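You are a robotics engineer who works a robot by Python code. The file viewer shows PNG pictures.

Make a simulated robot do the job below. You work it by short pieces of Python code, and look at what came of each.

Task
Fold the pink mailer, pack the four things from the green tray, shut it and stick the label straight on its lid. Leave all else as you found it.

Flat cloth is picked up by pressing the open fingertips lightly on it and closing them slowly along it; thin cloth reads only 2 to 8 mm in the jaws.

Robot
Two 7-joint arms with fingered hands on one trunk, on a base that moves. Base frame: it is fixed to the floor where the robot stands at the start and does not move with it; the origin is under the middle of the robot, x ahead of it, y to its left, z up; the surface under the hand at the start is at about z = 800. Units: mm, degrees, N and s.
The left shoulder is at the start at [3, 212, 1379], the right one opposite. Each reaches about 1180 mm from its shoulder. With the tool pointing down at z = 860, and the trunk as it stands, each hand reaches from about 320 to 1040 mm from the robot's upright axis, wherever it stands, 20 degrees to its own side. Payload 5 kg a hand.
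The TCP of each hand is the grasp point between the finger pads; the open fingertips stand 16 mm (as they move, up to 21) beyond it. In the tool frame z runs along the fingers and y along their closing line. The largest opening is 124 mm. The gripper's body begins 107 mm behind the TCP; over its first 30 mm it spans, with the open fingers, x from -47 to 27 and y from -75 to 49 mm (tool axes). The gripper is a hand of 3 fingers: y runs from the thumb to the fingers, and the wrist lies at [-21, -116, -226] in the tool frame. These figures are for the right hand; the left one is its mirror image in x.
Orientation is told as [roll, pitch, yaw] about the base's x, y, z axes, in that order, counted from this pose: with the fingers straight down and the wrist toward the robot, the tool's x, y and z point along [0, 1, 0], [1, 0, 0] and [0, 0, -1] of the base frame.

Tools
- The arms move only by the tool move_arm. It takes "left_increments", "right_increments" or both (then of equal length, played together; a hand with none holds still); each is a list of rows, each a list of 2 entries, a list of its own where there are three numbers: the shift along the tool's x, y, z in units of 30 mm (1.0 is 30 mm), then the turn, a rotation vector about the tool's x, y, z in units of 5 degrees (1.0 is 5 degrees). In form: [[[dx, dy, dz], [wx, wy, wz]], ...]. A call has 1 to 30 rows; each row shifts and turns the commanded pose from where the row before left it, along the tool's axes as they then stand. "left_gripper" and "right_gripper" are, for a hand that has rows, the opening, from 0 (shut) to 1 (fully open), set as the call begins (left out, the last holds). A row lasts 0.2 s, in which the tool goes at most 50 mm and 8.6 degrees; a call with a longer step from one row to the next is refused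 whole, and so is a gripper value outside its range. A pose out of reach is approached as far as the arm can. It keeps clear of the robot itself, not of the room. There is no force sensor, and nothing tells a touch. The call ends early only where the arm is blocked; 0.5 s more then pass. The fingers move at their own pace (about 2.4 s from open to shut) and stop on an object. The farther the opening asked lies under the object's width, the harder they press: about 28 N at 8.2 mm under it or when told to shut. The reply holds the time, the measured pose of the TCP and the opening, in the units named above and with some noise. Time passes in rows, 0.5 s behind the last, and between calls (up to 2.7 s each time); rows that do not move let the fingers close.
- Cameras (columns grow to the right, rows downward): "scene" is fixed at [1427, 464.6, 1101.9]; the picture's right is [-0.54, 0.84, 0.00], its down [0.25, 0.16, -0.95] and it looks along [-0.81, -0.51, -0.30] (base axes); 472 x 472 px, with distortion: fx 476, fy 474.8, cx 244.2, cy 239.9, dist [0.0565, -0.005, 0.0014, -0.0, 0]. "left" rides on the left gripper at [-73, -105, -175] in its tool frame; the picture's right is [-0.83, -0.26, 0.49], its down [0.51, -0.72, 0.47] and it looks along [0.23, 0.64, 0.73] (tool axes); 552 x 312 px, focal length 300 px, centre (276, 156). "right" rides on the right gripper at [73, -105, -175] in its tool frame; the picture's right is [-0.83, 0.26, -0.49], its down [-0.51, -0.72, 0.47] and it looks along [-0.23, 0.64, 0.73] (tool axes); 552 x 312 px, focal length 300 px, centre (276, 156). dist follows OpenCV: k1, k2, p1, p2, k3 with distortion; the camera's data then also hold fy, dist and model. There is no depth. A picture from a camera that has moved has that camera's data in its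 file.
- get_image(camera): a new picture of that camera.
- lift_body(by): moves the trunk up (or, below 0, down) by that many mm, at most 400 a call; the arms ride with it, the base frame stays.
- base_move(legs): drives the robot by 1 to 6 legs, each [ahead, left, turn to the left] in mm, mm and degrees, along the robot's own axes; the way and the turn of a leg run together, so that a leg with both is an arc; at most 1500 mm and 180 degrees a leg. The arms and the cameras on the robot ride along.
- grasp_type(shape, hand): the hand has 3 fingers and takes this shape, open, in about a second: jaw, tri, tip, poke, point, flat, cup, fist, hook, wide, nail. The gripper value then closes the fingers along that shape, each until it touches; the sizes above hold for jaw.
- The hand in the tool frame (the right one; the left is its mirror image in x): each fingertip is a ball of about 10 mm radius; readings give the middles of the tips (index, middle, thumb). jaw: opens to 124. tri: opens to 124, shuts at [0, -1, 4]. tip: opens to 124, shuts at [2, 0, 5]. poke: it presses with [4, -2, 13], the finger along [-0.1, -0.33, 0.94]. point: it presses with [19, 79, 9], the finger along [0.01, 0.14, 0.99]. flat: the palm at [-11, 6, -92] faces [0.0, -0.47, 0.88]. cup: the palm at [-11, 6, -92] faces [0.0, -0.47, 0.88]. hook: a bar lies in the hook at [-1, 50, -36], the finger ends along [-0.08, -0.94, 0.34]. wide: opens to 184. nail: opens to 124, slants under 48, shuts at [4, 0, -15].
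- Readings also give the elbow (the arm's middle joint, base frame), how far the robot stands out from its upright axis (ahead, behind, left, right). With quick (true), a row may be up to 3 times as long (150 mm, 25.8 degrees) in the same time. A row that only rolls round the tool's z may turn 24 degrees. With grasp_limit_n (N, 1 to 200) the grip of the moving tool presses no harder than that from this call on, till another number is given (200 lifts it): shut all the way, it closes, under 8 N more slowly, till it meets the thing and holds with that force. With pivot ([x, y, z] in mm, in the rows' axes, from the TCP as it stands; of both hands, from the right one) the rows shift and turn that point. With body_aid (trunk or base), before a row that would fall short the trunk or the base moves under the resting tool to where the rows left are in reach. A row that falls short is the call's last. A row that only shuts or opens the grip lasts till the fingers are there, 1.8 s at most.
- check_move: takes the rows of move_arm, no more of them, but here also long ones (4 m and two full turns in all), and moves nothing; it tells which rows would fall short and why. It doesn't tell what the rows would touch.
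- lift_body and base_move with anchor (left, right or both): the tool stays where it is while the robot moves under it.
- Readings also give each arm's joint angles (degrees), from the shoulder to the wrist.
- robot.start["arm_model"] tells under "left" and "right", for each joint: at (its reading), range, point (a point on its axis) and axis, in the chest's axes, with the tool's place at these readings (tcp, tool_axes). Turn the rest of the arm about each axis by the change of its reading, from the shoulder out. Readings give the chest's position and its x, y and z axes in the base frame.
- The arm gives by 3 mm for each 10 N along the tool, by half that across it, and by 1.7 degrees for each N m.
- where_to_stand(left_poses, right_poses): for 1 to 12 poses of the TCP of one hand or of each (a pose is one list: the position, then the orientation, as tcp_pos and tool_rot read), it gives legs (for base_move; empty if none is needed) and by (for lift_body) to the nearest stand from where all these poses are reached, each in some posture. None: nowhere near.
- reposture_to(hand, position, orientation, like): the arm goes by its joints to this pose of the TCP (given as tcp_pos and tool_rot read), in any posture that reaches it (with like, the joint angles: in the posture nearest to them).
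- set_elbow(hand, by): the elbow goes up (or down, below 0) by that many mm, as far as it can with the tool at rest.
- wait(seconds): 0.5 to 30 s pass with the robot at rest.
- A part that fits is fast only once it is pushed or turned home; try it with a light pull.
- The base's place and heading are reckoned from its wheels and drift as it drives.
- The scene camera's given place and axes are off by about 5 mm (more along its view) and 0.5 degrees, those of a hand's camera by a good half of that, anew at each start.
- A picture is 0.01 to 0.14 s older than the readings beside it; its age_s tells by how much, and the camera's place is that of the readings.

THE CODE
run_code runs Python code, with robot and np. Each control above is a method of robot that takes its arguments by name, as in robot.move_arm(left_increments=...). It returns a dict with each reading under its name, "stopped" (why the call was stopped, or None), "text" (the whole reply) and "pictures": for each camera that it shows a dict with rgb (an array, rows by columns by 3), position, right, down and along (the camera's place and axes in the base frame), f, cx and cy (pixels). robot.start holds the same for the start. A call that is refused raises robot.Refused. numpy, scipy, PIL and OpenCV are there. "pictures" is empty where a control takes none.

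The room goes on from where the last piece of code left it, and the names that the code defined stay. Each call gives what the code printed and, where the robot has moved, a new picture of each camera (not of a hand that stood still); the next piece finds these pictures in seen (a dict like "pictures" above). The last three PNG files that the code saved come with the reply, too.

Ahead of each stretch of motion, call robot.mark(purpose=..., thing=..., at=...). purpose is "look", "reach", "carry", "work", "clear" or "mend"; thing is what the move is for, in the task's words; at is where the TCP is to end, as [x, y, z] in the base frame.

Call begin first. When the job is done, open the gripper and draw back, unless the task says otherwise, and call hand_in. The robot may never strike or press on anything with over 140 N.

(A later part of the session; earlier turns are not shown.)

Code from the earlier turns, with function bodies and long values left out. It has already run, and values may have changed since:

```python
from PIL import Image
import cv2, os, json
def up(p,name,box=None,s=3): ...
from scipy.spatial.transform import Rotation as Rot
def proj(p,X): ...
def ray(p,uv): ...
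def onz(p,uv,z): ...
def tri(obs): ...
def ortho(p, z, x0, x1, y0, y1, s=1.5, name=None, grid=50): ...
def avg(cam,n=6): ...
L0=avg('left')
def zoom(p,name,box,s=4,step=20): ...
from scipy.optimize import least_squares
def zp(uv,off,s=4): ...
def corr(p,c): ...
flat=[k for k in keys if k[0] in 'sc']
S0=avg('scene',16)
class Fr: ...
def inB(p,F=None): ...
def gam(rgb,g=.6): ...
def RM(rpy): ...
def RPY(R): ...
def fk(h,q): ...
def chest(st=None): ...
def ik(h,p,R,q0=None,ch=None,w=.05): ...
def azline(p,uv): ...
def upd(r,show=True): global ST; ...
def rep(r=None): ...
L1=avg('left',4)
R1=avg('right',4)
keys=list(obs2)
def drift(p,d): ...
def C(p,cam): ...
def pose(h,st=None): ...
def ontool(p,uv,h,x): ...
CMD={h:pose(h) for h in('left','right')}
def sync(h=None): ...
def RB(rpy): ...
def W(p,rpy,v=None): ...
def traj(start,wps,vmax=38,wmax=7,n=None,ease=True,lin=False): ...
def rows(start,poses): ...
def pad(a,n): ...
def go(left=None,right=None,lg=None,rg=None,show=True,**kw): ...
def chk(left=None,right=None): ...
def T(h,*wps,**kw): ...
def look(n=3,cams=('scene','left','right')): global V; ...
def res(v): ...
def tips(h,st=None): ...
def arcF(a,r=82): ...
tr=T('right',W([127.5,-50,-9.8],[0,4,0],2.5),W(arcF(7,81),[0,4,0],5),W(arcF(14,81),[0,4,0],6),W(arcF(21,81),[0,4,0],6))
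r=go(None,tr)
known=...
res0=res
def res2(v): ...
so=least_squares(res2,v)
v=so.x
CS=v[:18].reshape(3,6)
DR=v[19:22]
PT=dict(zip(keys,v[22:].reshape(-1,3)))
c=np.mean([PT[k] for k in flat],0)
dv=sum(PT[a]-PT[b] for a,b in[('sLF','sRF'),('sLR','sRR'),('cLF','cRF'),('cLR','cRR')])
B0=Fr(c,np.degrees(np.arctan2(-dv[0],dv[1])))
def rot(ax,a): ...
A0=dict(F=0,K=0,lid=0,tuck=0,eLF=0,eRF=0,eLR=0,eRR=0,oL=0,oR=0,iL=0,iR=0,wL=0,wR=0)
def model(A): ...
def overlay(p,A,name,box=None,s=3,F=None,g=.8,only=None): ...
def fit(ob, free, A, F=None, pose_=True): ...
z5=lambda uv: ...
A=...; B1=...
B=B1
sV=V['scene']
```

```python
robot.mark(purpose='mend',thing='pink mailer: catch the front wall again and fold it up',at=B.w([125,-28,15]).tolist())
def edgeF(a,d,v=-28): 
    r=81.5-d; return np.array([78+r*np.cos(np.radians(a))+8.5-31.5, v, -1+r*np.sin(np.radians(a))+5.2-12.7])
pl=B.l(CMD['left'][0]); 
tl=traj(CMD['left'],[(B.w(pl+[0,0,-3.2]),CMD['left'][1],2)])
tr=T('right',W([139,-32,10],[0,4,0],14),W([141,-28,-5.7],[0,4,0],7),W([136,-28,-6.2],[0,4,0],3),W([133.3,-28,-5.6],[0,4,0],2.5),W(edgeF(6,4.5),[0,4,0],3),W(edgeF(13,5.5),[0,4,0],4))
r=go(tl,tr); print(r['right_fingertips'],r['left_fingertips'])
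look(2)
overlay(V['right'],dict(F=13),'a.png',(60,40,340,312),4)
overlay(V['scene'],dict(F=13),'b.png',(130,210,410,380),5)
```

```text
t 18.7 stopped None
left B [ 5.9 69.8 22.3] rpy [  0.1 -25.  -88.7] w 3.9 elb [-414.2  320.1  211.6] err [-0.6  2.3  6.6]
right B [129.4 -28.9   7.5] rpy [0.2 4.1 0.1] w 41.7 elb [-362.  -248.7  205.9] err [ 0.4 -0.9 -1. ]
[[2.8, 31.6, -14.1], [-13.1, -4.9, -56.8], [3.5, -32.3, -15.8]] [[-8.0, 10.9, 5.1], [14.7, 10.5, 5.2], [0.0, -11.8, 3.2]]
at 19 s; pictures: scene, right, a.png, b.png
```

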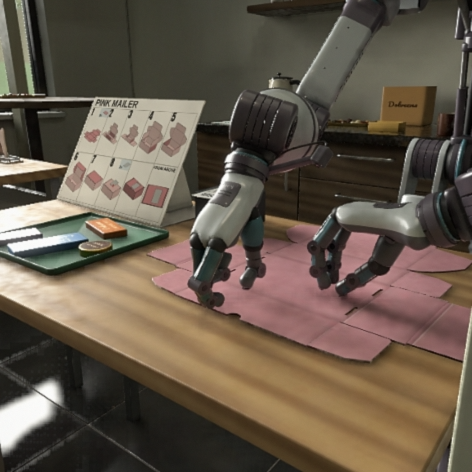

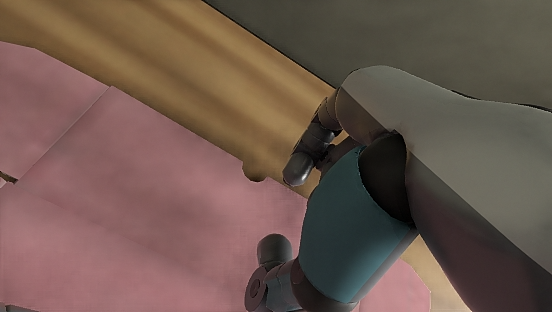

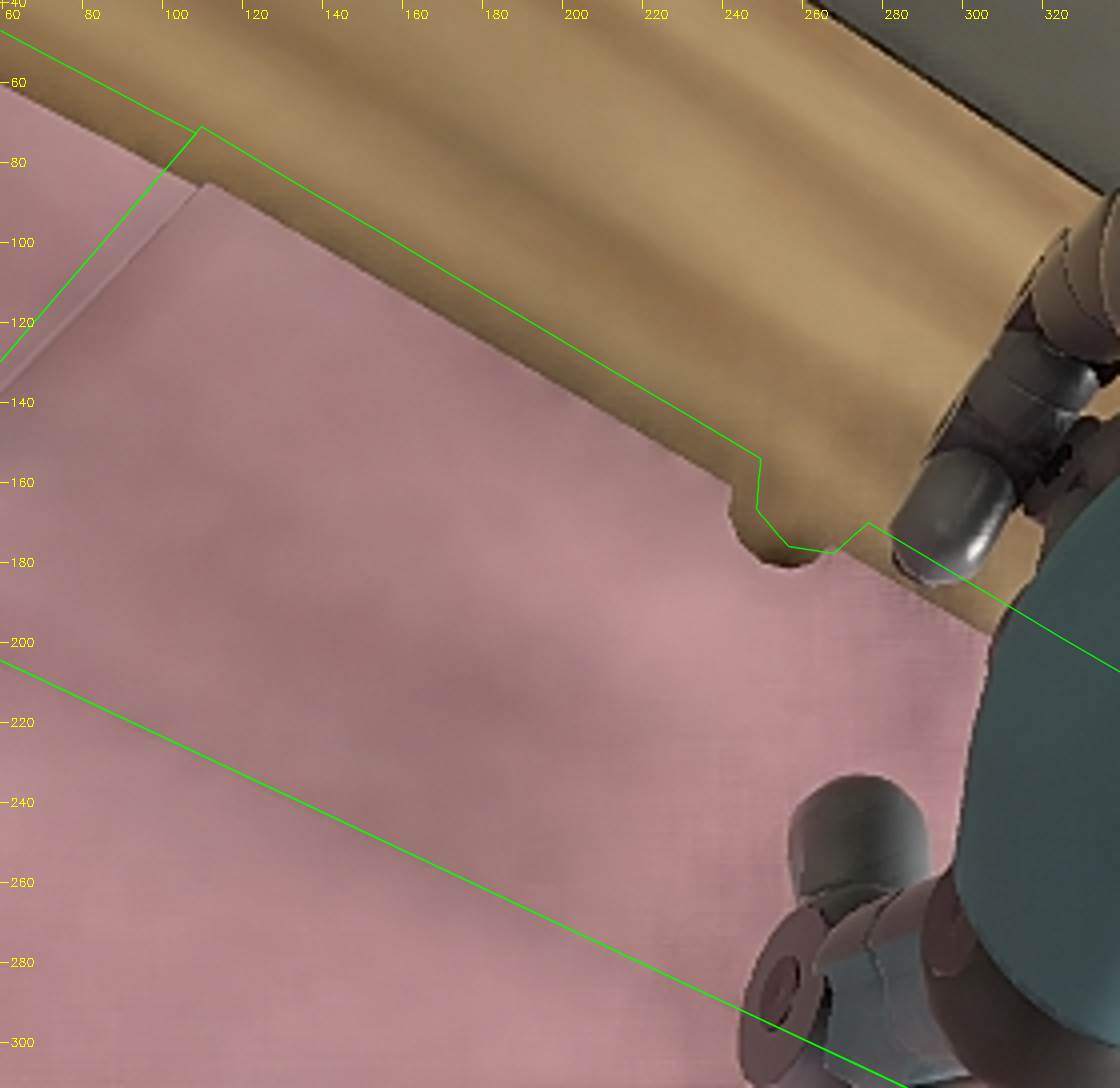

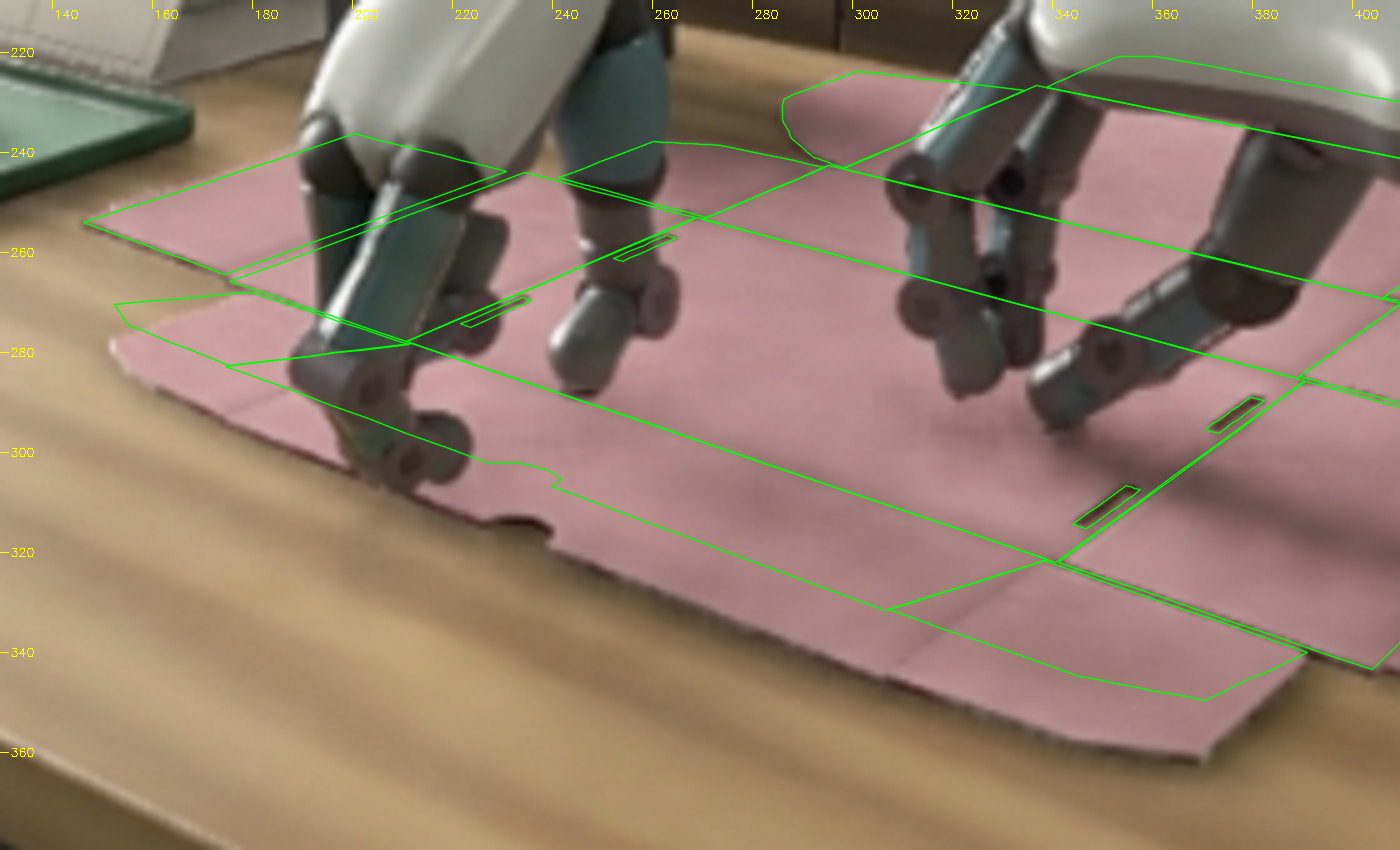

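```python
tr=T('right',W([140,-28,3],[0,2,0],8),W([141,-28,-6.5],[0,2,0],5),W([136,-28,-7.6],[0,2,0],3),W([128,-28,-7.2],[0,2,0],3))
r=go(None,tr); print(r['right_fingertips'],B.l(tips('right')))
look(2)
overlay(V['right'],dict(F=1.4),'a.png',(220,130,330,220),12)
overlay(V['scene'],dict(F=1.4),'b.png',(160,260,330,360),8)
```

```text
t 20.9 stopped None
left B [ 5.9 69.9 22.6] rpy [  0.1 -25.  -88.7] w 2.7 elb [-414.2  320.1  211.6] err [-0.6  2.4  6.9]
right B [129.  -29.   -5.7] rpy [-0.   2.1 -0. ] w 45.6 elb [-370.1 -249.4  201.8] err [ 1.  -1.   1.5]
[[3.4, 33.5, -13.9], [-13.1, -4.9, -56.8], [3.5, -32.3, -15.8]] [[163.  -25.6   7. ]
 [126.2 -42.1  51.3]
 [ 97.3 -25.4  11.3]]
at 21 s; pictures: scene, right, a.png, b.png
```

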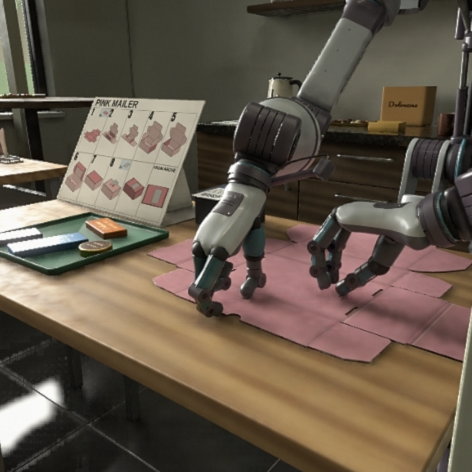

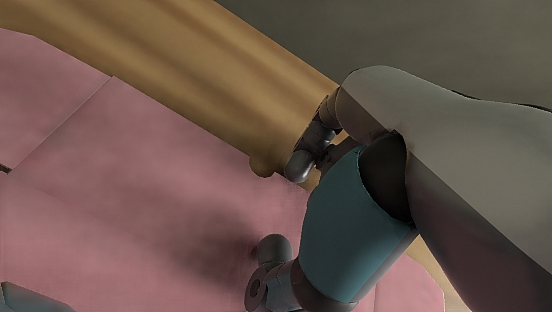

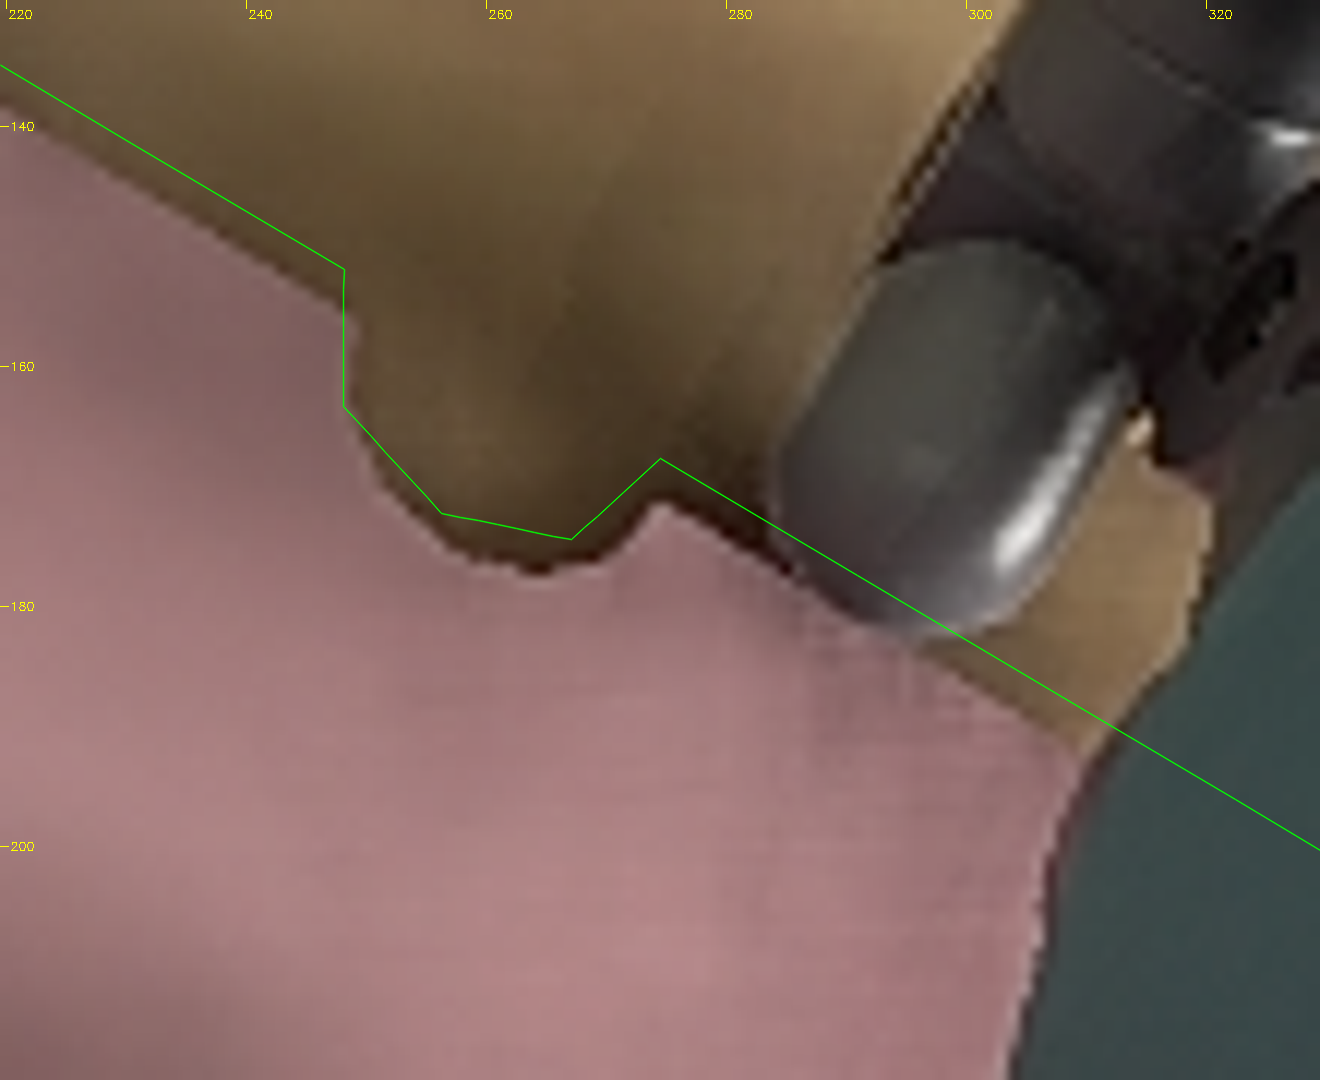

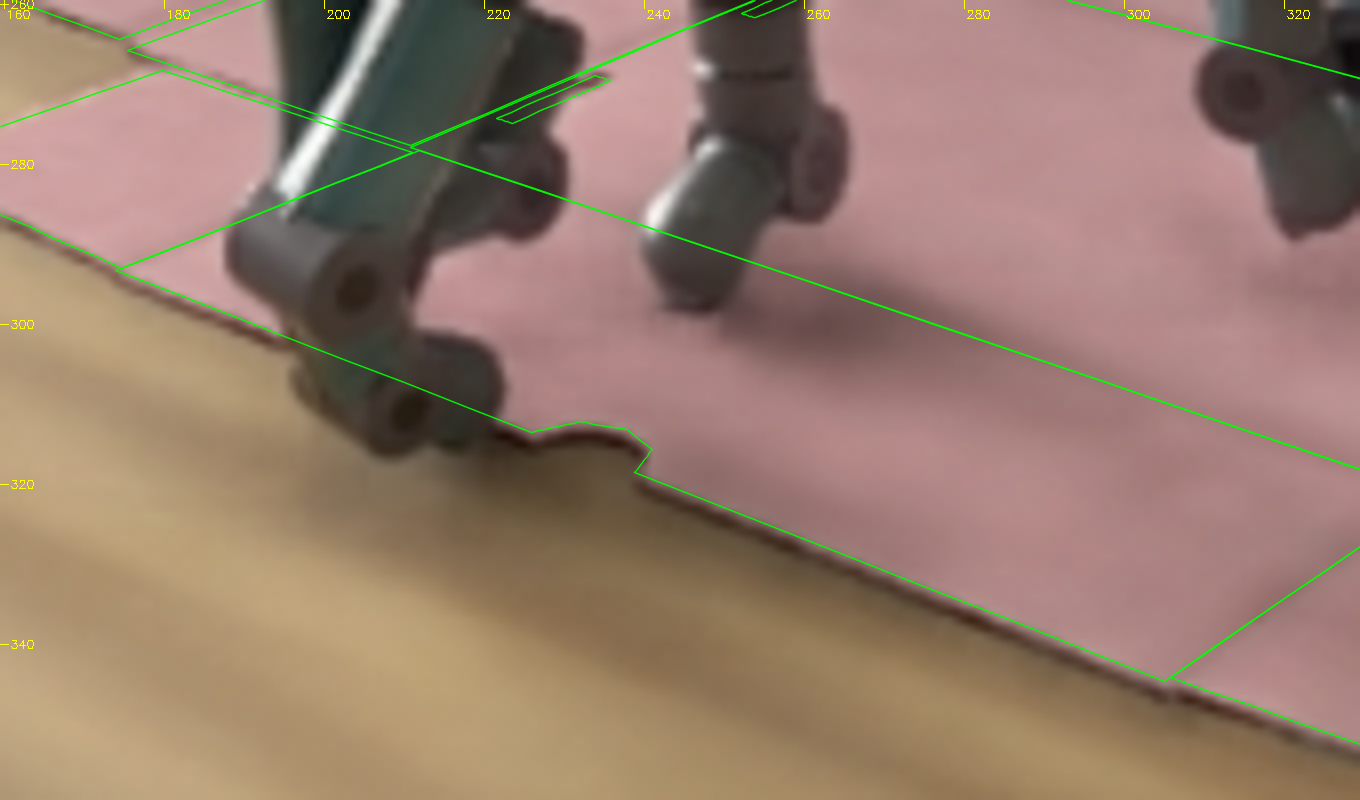

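```python
robot.mark(purpose='work',thing='pink mailer: fold the front wall up',at=B.w([120,-28,12]).tolist())
def arcF(a,r=80): return np.array([46.5+r*np.cos(np.radians(a)), -28, -5.7+r*np.sin(np.radians(a))])
tr=T('right',W(arcF(1,80.5),[0,2,0],2.5),W(arcF(6,80),[0,2,0],3),W(arcF(12,79.5),[0,2,0],4))
r=go(None,tr); print(r['right_fingertips'],B.l(tips('right')))
look(2)
overlay(V['right'],dict(F=12),'a.png',(220,130,330,220),12)
overlay(V['scene'],dict(F=12),'b.png',(130,210,410,380),5)
```

```text
t 23.3 stopped None
left B [ 4.8 70.4 21.8] rpy [ -0.1 -24.9 -88.7] w 2.6 elb [-416.3  318.9  209.3] err [-1.8  2.9  6.1]
right B [126.  -28.4  11.1] rpy [-0.   2.3  0.1] w 41.3 elb [-374.2 -254.5  202.7] err [ 1.8 -0.4  0.3]
[[3.0, 31.3, -13.7], [-13.1, -4.9, -56.8], [3.5, -32.3, -15.8]] [[157.8 -25.4  23.6]
 [123.4 -41.5  68.1]
 [ 94.4 -25.   28.2]]
at 23 s; pictures: scene, right, a.png, b.png
```

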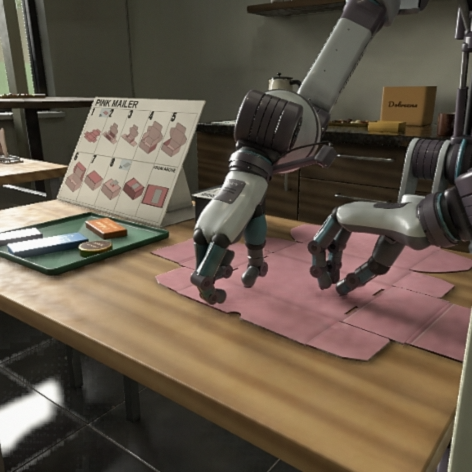

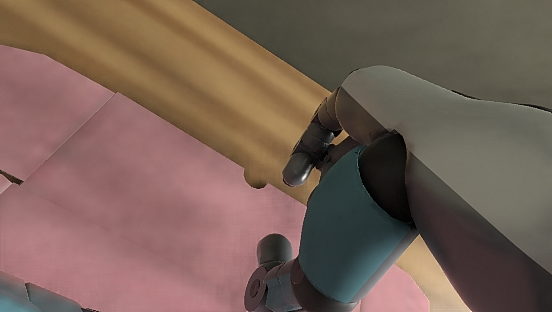

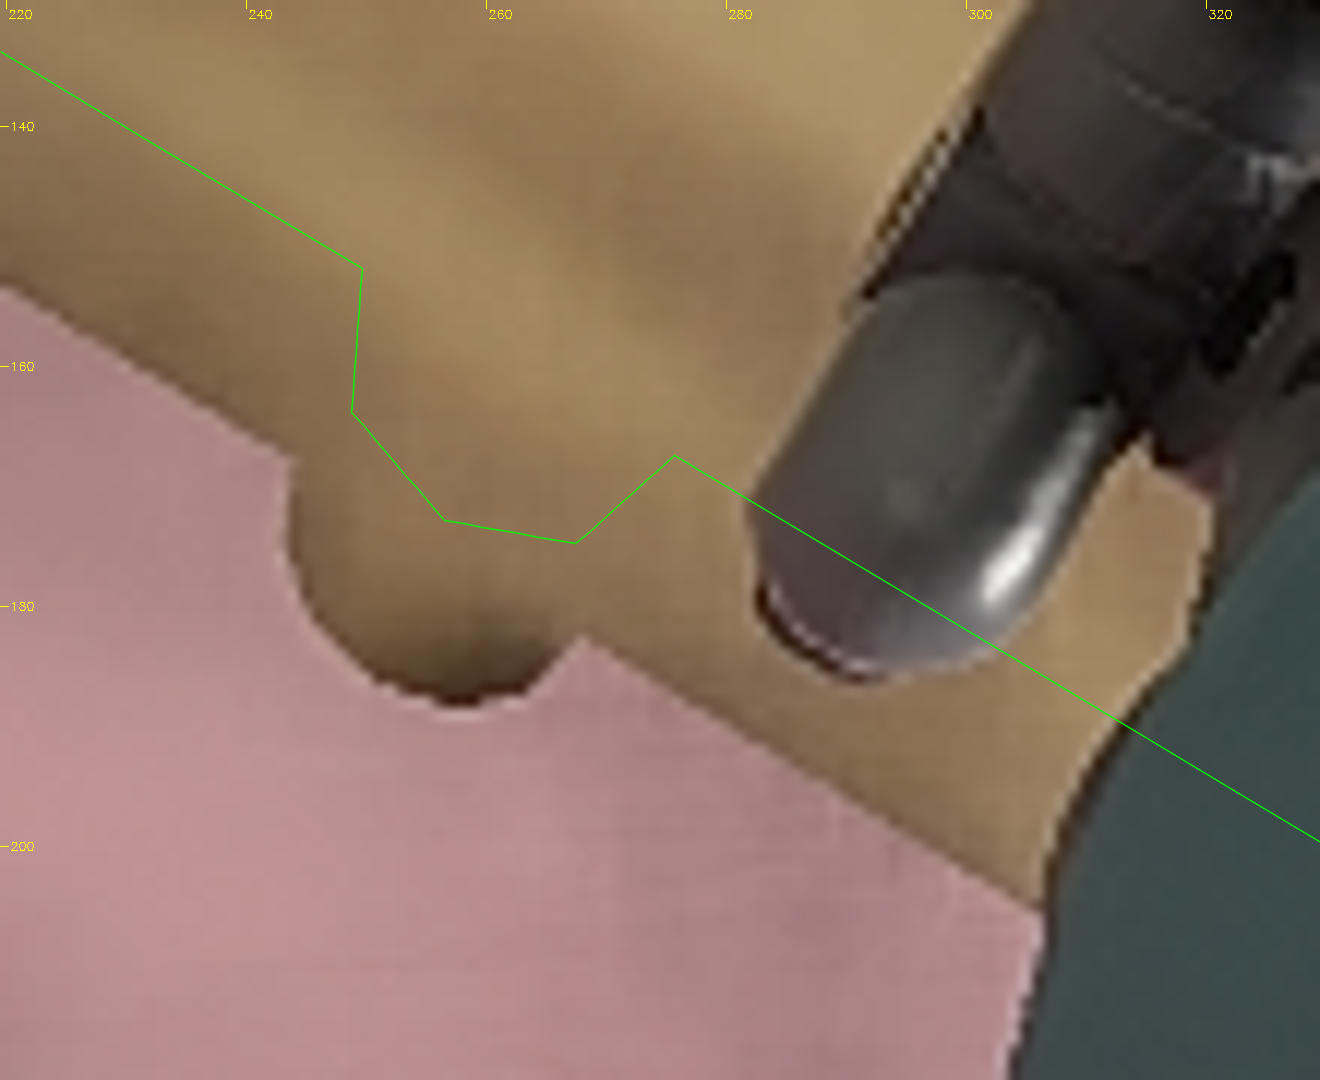

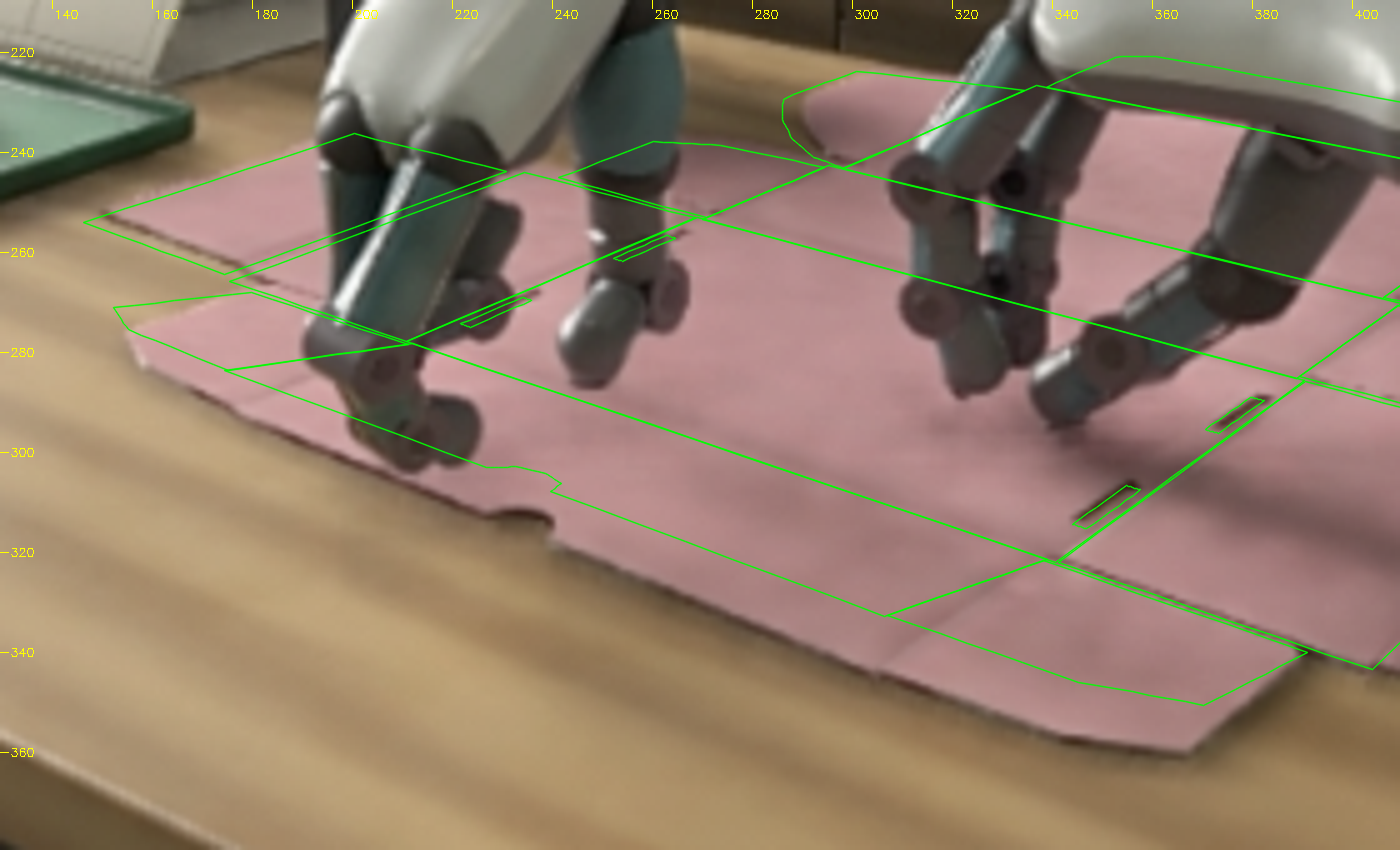

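```python
look(4); sV=V['scene']
zoom(gam(sV['rgb'],.7),'a.png',(130,120,472,380),4)
zoom(gam(V['right']['rgb'],.8),'b.png',(0,0,330,312),4)
def onu(p,uv,u):
    q=inB(p); d=ray(q,uv); o=q['position']; return o+d*(u-o[0])/d[0]
def onv(p,uv,v):
    q=inB(p); d=ray(q,uv); o=q['position']; return o+d*(v-o[1])/d[1]
print([onu(sV,uv,15) for uv in[(345,204),(370,202),(400,203),(420,195)]])
print(B.l(V['right']['position']),proj(sV,V['right']['position']))
for vv in(25,50,70):
    chk(None,T('right',W([138,vv,10],[0,2,0]),W([138,vv,-6],[0,2,0]),W([115,vv,10],[0,2,0])))
```

```text
[array([ 15. ,  79.2, 141.3]), array([ 15. , 114.9, 149.5]), array([ 15. , 154.7, 154.2]), array([ 15. , 178.1, 167.8])]
[ 27.5  43.6 190.3] [319.4 166.6]
every row is in reach
right fingertips at the last pose, as now bent (base frame): [[945.0, 177.0, 826.0], [909.0, 166.0, 870.0], [883.0, 185.0, 831.0]]
every row is in reach
right fingertips at the last pose, as now bent (base frame): [[948.0, 202.0, 826.0], [912.0, 190.0, 870.0], [886.0, 210.0, 830.0]]
every row is in reach
right fingertips at the last pose, as now bent (base frame): [[951.0, 222.0, 826.0], [915.0, 210.0, 870.0], [889.0, 230.0, 831.0]]
at 23 s; pictures: scene, a.png, b.png
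```

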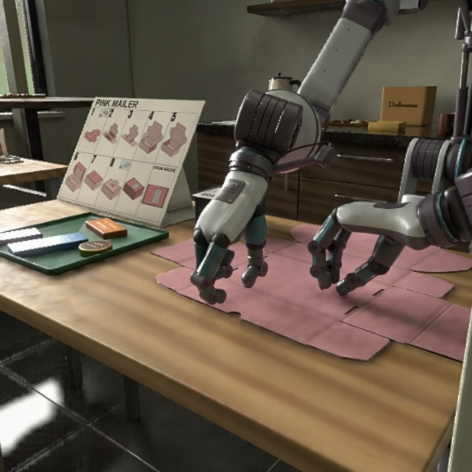

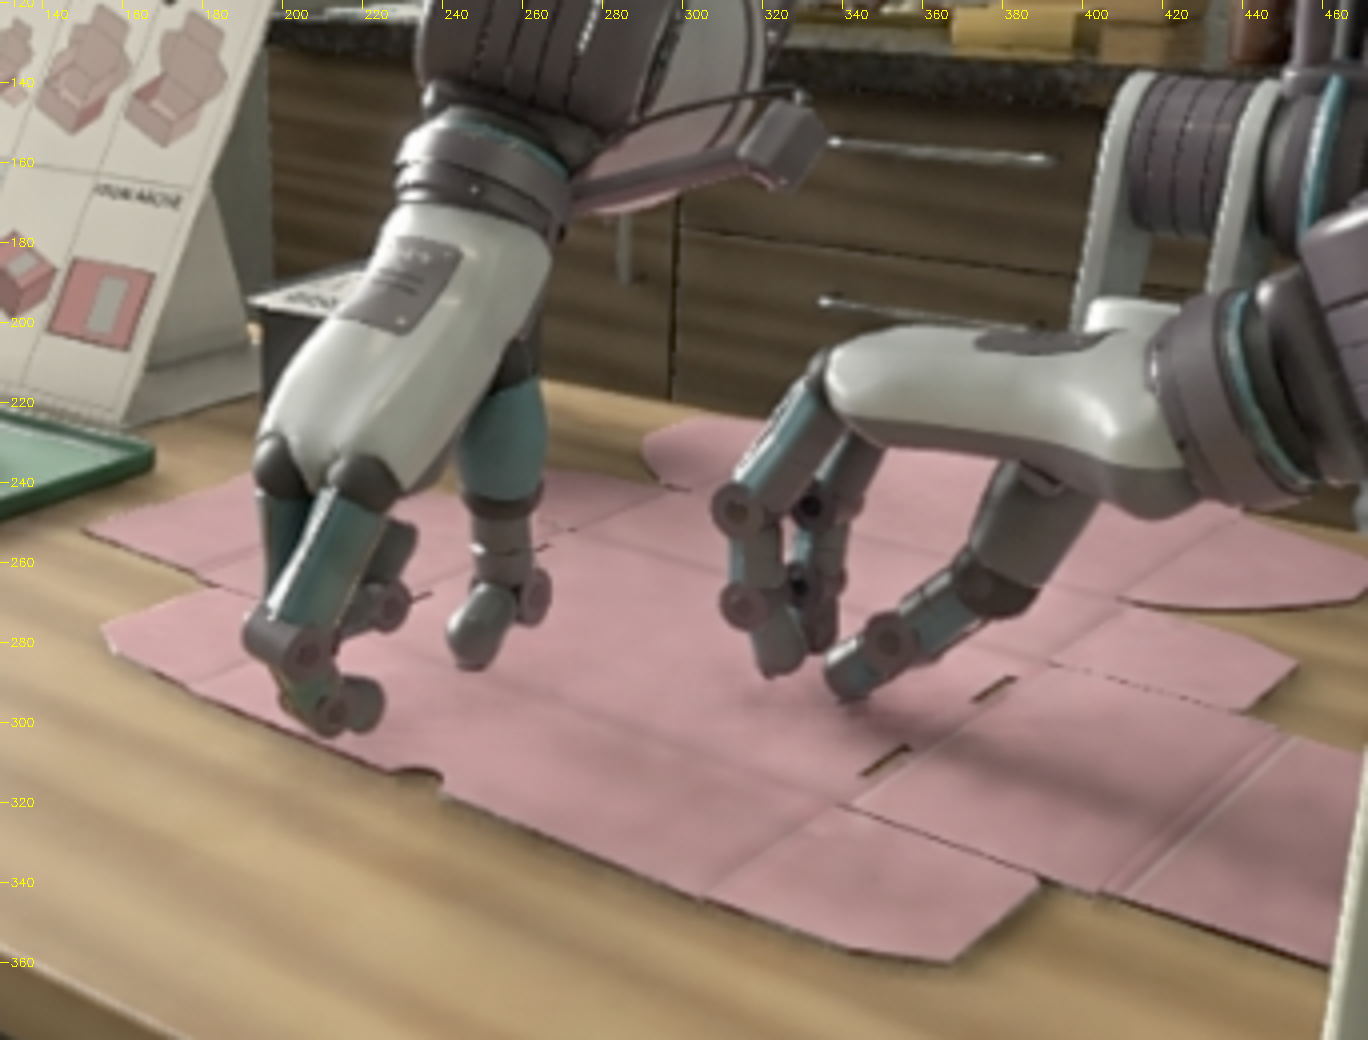

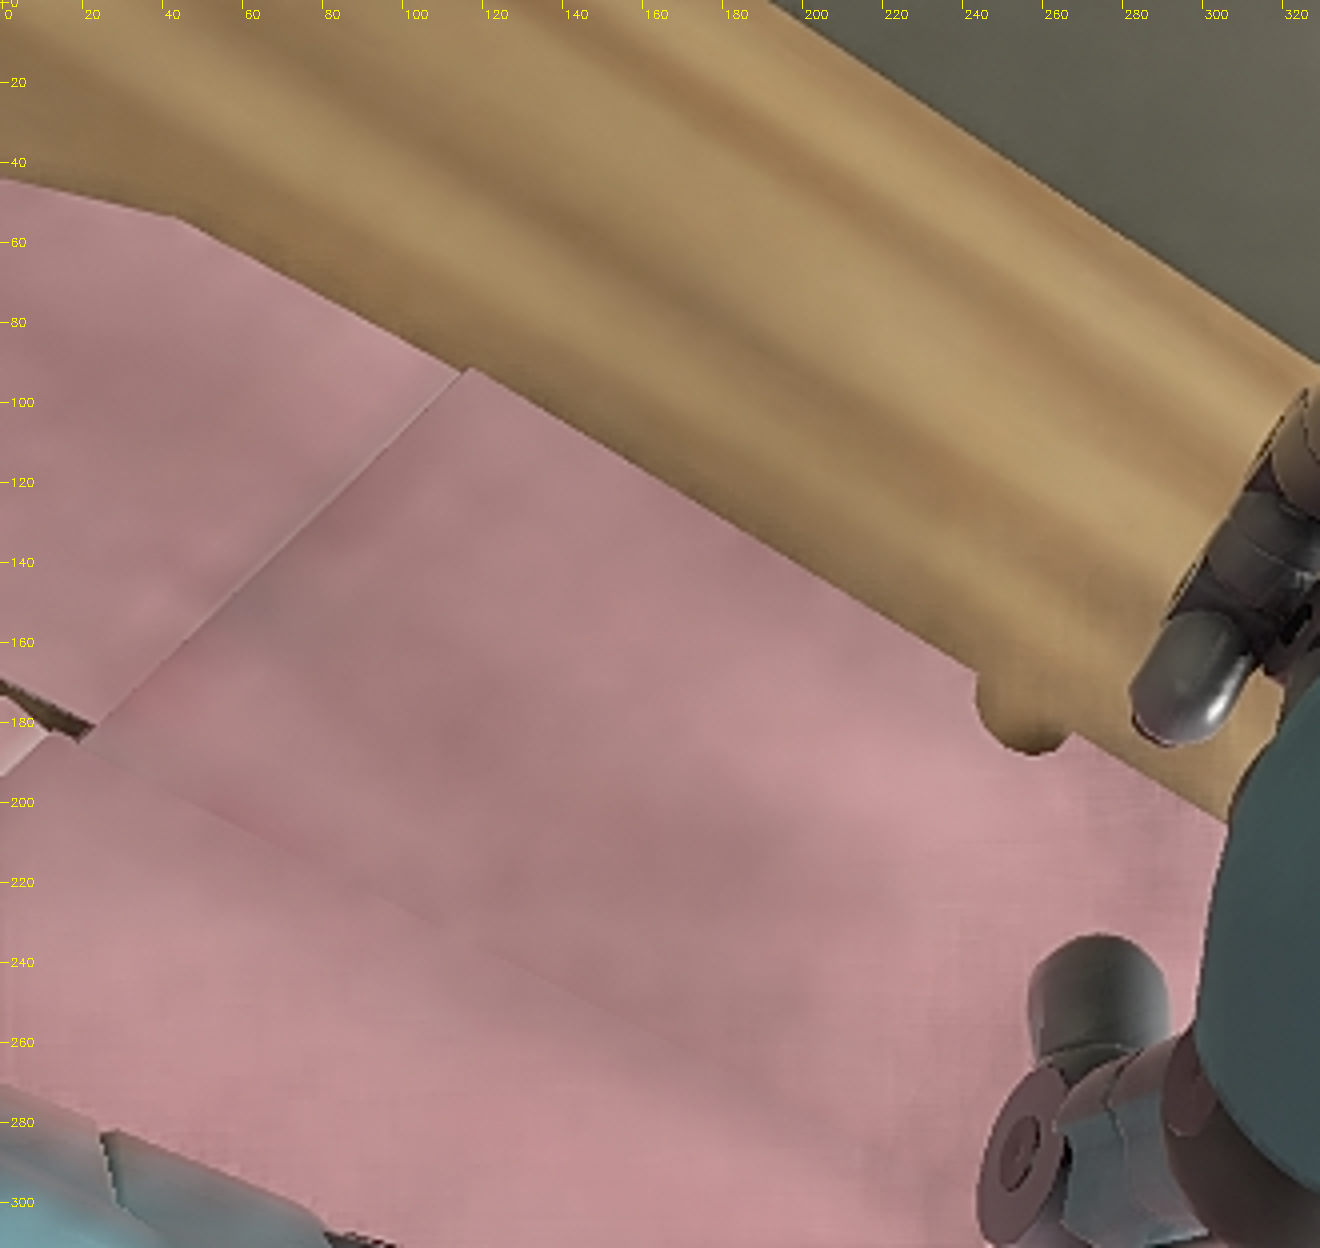

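```python
za=lambda uv:zp(uv,(130,120),4); zb=lambda uv:zp(uv,(0,0),4); rV=V['right']
B,A=fit([(sV,'base',(40,111.8),za((886,761))),(sV,'base',(-40,111.8),za((994,689))),(sV,'base',(78,116),za((838,804))),(sV,'oR',(70.5,-287.5),za((82,529))),(sV,'F',(159.5,114.5),za((698,897))),(sV,'F',(159.5,11.4),za((441,792))),
 (rV,'F',(159.5,11.4),zb((980,673))),(rV,'F',(159.5,-11.4),zb((1074,731))),(rV,'F',(159.5,114.5),zb((470,367))),(rV,'base',(78,116),zb((80,741)))],['F'],{})
robot.mark(purpose='mend',thing='pink mailer: catch the front wall in line with the pin and fold it up',at=B.w([112,42,26]).tolist())
def arcF(a,r=80): return np.array([46.5+r*np.cos(np.radians(a)), 42, -5.7+r*np.sin(np.radians(a))])
o=[0,2,0]
tr=T('right',W([139,25,12],o,22),W([141,42,-1],o,10),W([140,42,-7],o,4),W([134,42,-7.6],o,3),W([126.5,42,-6.8],o,3),W(arcF(5,77.5),o,3),W(arcF(14,74.5),o,4),W(arcF(24,73.5),o,5))
print(len(tr))
r=go(None,tr); print(r['right_fingertips'],B.l(tips('right')))
look(2)
overlay(V['right'],dict(F=24),'a.png',(180,90,360,280),6)
overlay(V['scene'],dict(F=24),'b.png',(130,210,410,380),5)
```

```text
fit [790.  167.4 803.1] -7.92 {'F': 0.3} res [-0.4 -0.3 -1.2 -0.2  0.3 -0.4 -0.5  0.5 -0.4 -0.3 -0.9 -0.2 -0.4  0.   0.8  0.4  0.5  0.5 -1.4 -1.1]
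20
t 27.7 stopped None
left B [ 9.7 71.1 21.3] rpy [ -0.  -24.9 -87.7] w 3.9 elb [-418.   316.8  209. ] err [-1.1  1.7  5.6]
right B [114.1  40.6  23.6] rpy [0.2 2.2 0. ] w 41.4 elb [-351.6 -233.6  207.4] err [ 0.4 -1.4 -0.5]
[[4.1, 31.7, -13.8], [-13.1, -4.9, -56.8], [3.5, -32.3, -15.8]] [[146.3  44.6  36.2]
 [111.4  27.3  80.5]
 [ 82.4  44.   40.7]]
at 28 s; pictures: scene, right, a.png, b.png
```

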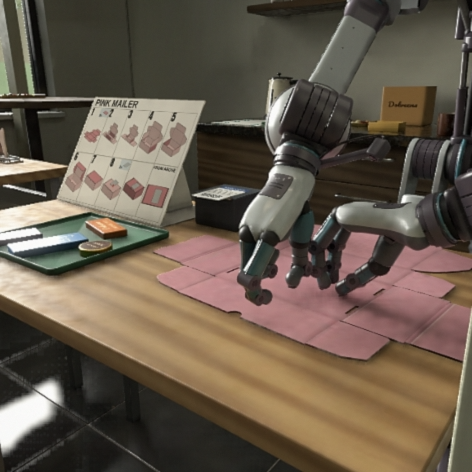

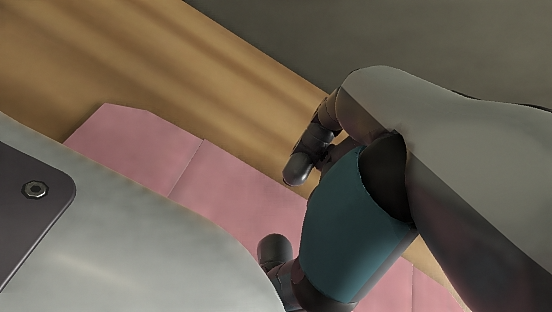

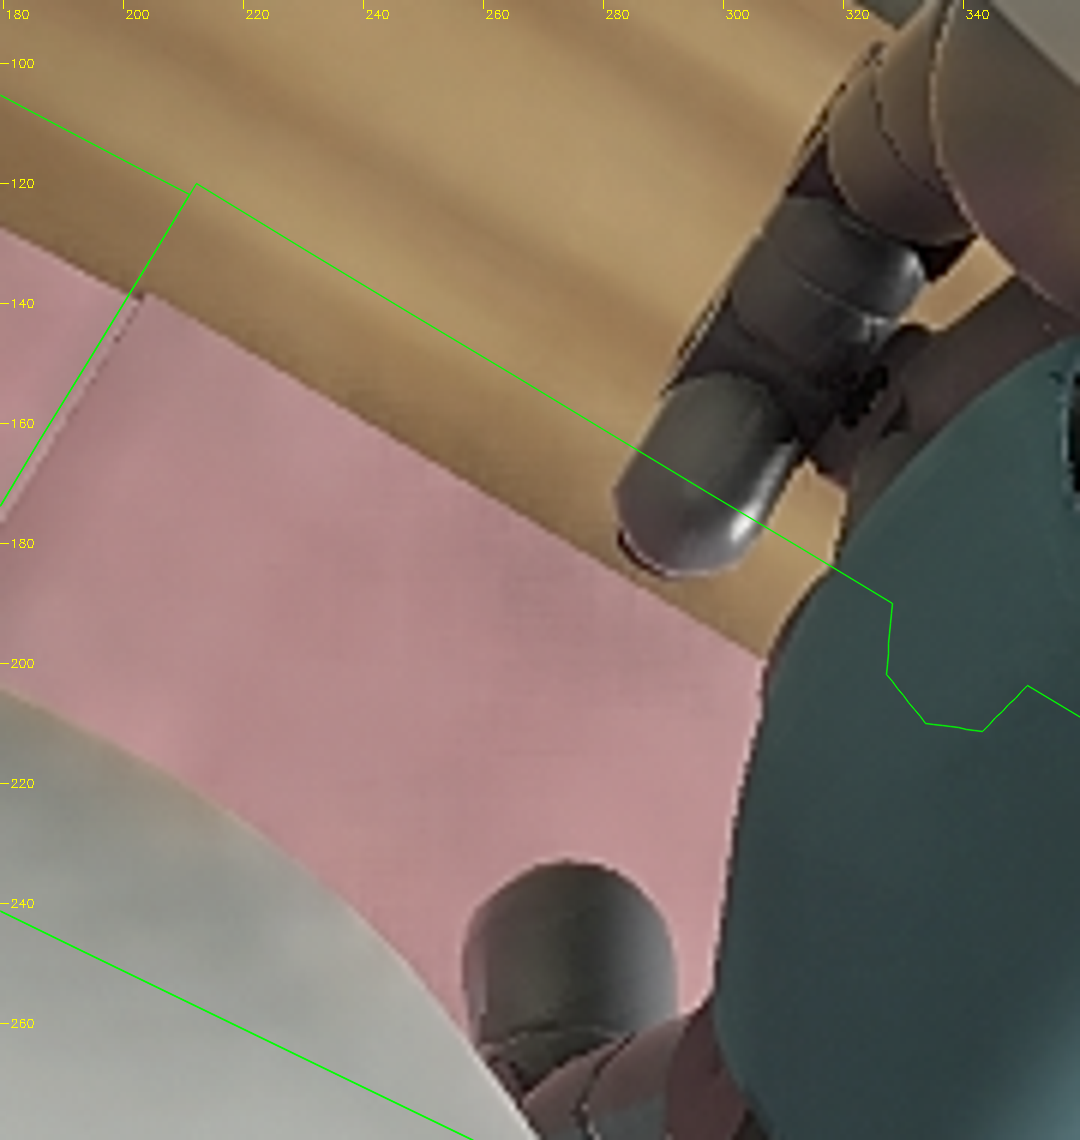

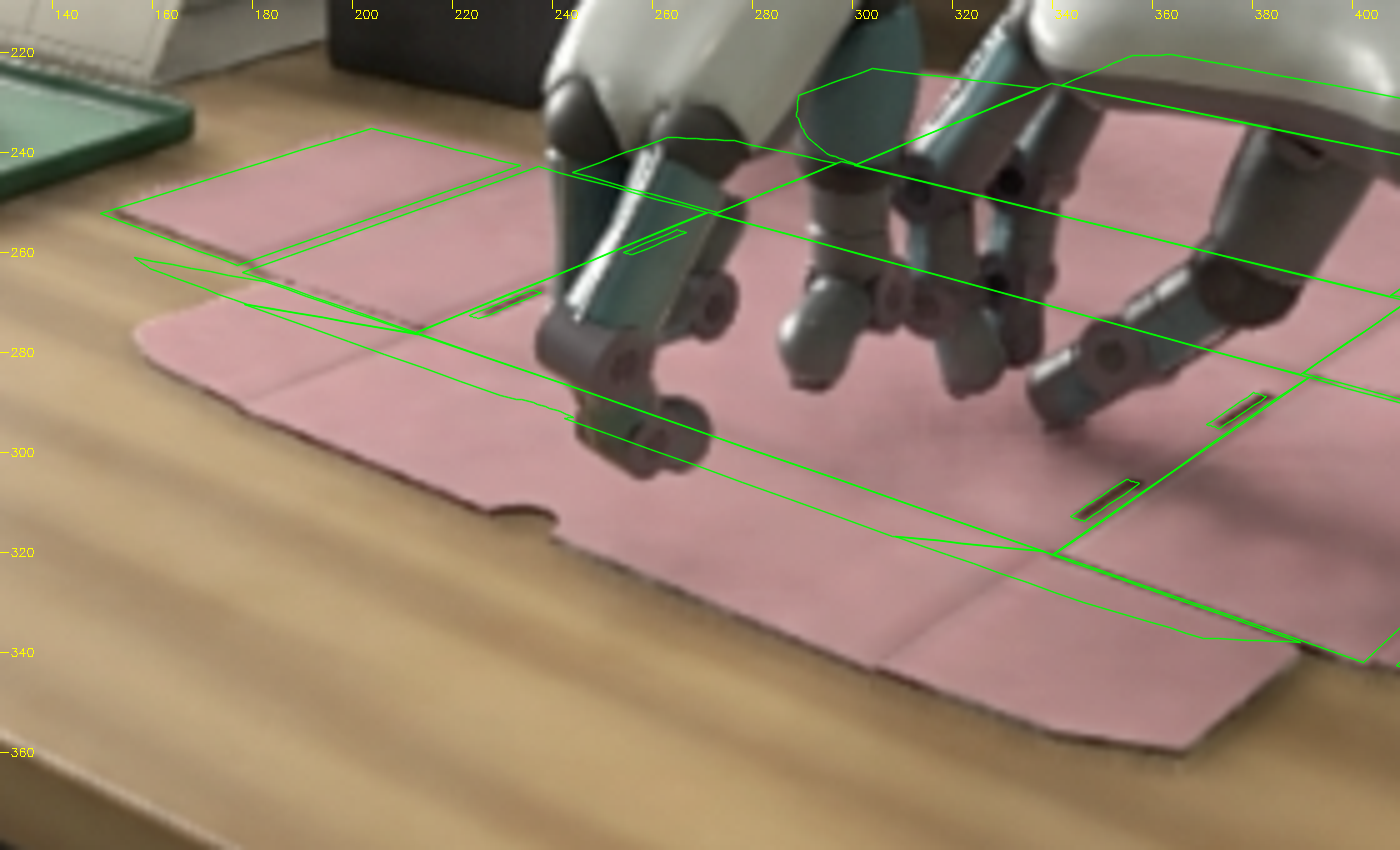

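```python
TB=Fr([798.6,167.0,803.1],-5.7); zt=801
c0L=drift(corr(L0,CS[1]),DR); c1L=C(L1,'left'); c1R=C(R1,'right'); sV=avg('scene',6); sV=C(sV,'scene')
print('L0',[TB.l(onz(c0L,zp(uv,(220,0)),zt)) for uv in[(46,213),(78,398),(165,828),(186,935)]])
print('L1',[TB.l(onz(c1L,zp(uv,(0,0),2.6),zt)) for uv in[(1040,68),(1145,195),(1385,458),(1430,510)]])
print('L1 lower',[TB.l(onz(c1L,zp(uv,(0,0),2.6),zt)) for uv in[(1048,105),(1365,462),(1430,535)]])
print('R1',[TB.l(onz(c1R,zp(uv,(0,0),2.6),zt)) for uv in[(40,175),(200,88),(352,2)]])
print('pillar',[TB.l(onz(c1L,uv,0)) for uv in[(393,254),(446,235)]])
cS0=C(S0,'scene')
print('near',[TB.l(onz(cS0,zp(uv,(130,170)),zt)) for uv in[(545,180),(780,222),(1240,308),(1365,332)]])
print('printer',[TB.l(onz(cS0,zp(uv,(180,170),12),zt)) for uv in[(680,745),(192,640),(1020,615)]])
look(3); sV=V['scene']
B,A=fit([(sV,'base',(40,111.8),z5((1105,499))),(sV,'base',(-40,111.8),z5((1240,408))),(sV,'base',(40,-111.8),z5((512,302))),(sV,'oR',(70.5,-287.5),z5((110,212))),(sV,'F',(159.5,114.5),z5((870,666))),(sV,'F',(159.5,11.4),z5((553,535)))],['F'],{})
print(TB.l(B.c),B.yaw-TB.yaw, B.l(tips('left')))
```

```text
L0 [array([290.8, 282.9,  -2.1]), array([145.4, 281.6,  -2.1]), array([-72.5, 274.9,  -2.1]), array([-110.2,  274. ,   -2.1])]
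L1 [array([186.5, 281.5,  -2.1]), array([ 74.8, 283.8,  -2.1]), array([-72.8, 281.5,  -2.1]), array([-93.1, 281.7,  -2.1])]
L1 lower [array([158. , 290.2,  -2.1]), array([-71.7, 286.9,  -2.1]), array([-100.1,  286.4,   -2.1])]
R1 [array([ 73. , 278.1,  -2.1]), array([163.1, 279.6,  -2.1]), array([286.4, 283.4,  -2.1])]
pillar [array([ 120.6,  491.2, -803.1]), array([ 120.4,  312.2, -803.1])]
near [array([-312. , -287.3,   -2.1]), array([-319.8, -130.5,   -2.1]), array([-325.6,  116.2,   -2.1]), array([-325.8,  171.7,   -2.1])]
printer [array([-156.9, -252.8,   -2.1]), array([-152.1, -368.6,   -2.1]), array([-264.5, -256.4,   -2.1])]
fit [787.5 167.8 803.1] -8.32 {'F': 0.2} res [ 0.5 -0.3  0.1  0.2  0.  -0.1 -0.2 -0.3  0.1 -0.  -0.6  0. ]
[-11.1  -0.3  -0. ] -2.621763635039657 [[ 4.3 58.7 21.3]
 [26.9 60.1 21.1]
 [11.2 80.6 13.8]]
at 28 s; pictures: none, as the robot has not moved
```

```python
robot.mark(purpose='reach',thing='pink mailer (base), to slide it to the table edge',at=B.w([12,-50,17]).tolist())
tr=T('right',W([95,-5,60],[0,0,20]),W([14,-72,72],[0,-25,90]))
chk(None,tr)
q,e,pts=ik('right',*tr[-1]); print(q,e,TB.l(pts[3]),TB.l(pts[5]))
F2=Fr(TB.w([-130,192,0]),TB.yaw)
q,e,pts=ik('right',F2.w([12,-50,17]),F2.R@RM([0,-25,90]),q); print(q,e,TB.l(pts[3]),TB.l(pts[5]))
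q,e,pts=ik('left',F2.w([10,70,17]),F2.R@RM([0,-25,-90])); print(q,e,TB.l(pts[3]),TB.l(pts[5]))
```

```text
every row is in reach
right fingertips at the last pose, as now bent (base frame): [[791.0, 116.0, 902.0], [801.0, 63.0, 925.0], [784.0, 59.0, 877.0]]
[ 32.7  15.3  -0.9  74.9  76.  -91.1 -78. ] 0.13302376921652437 [-428.3 -280.9  176.5] [  11.8 -273.8  227.5]
[ 21.2   3.2 -11.6  87.7  64.9 -80.8 -72. ] 0.02772577721636609 [-518.8 -182.7  121.7] [-96.6 -58.3 172.4]
[ 27.7  25.  -13.8  76.8  90.  -90.3 -86.7] 0.023075338953293712 [-541.5  455.2  180.2] [-98.5 462.2 172.4]
at 28 s; pictures: scene
```

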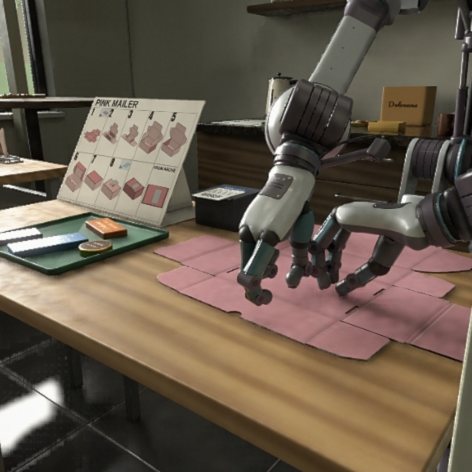

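```python
go(None,tr,show=False)
upd(robot.grasp_type(shape='jaw',hand='right'),False)
tr=T('right',W([13,-62,52],[0,-25,90],2.2),W([12,-50,27],[0,-25,90],6),W([12,-50,18],[0,-25,90],3))
pl=CMD['left']; tl=traj(pl,[(pl[0]+[0,0,3],pl[1],.3)])
r=go(tl,tr,rg=0.02); print(r['right_fingertips'],B.l(tips('right')),B.l(tips('left')))
```

```text
t 41.5 stopped None
left B [12.7 70.2 21.9] rpy [  0.1 -25.  -87.4] w 3.4 elb [-416.1  311.5  210.1] err [-0.1  0.8  3.2]
right B [ 14.  -50.6  19.9] rpy [  0.3 -25.3  89.4] w 26.0 elb [-384.9 -387.4  223. ] err [ 2.  -0.6  1.9]
[[7.7, 45.5, 5.2], [-16.9, 10.9, 5.0], [-0.1, -11.2, 1.2]] [[  6.7  -7.2  34.7]
 [ 31.  -38.8  20. ]
 [ 14.  -60.2  14.1]] [[ 5.3 57.8 21.9]
 [28.  59.1 21.7]
 [12.7 79.9 13.7]]
at 42 s; pictures: scene, right
```

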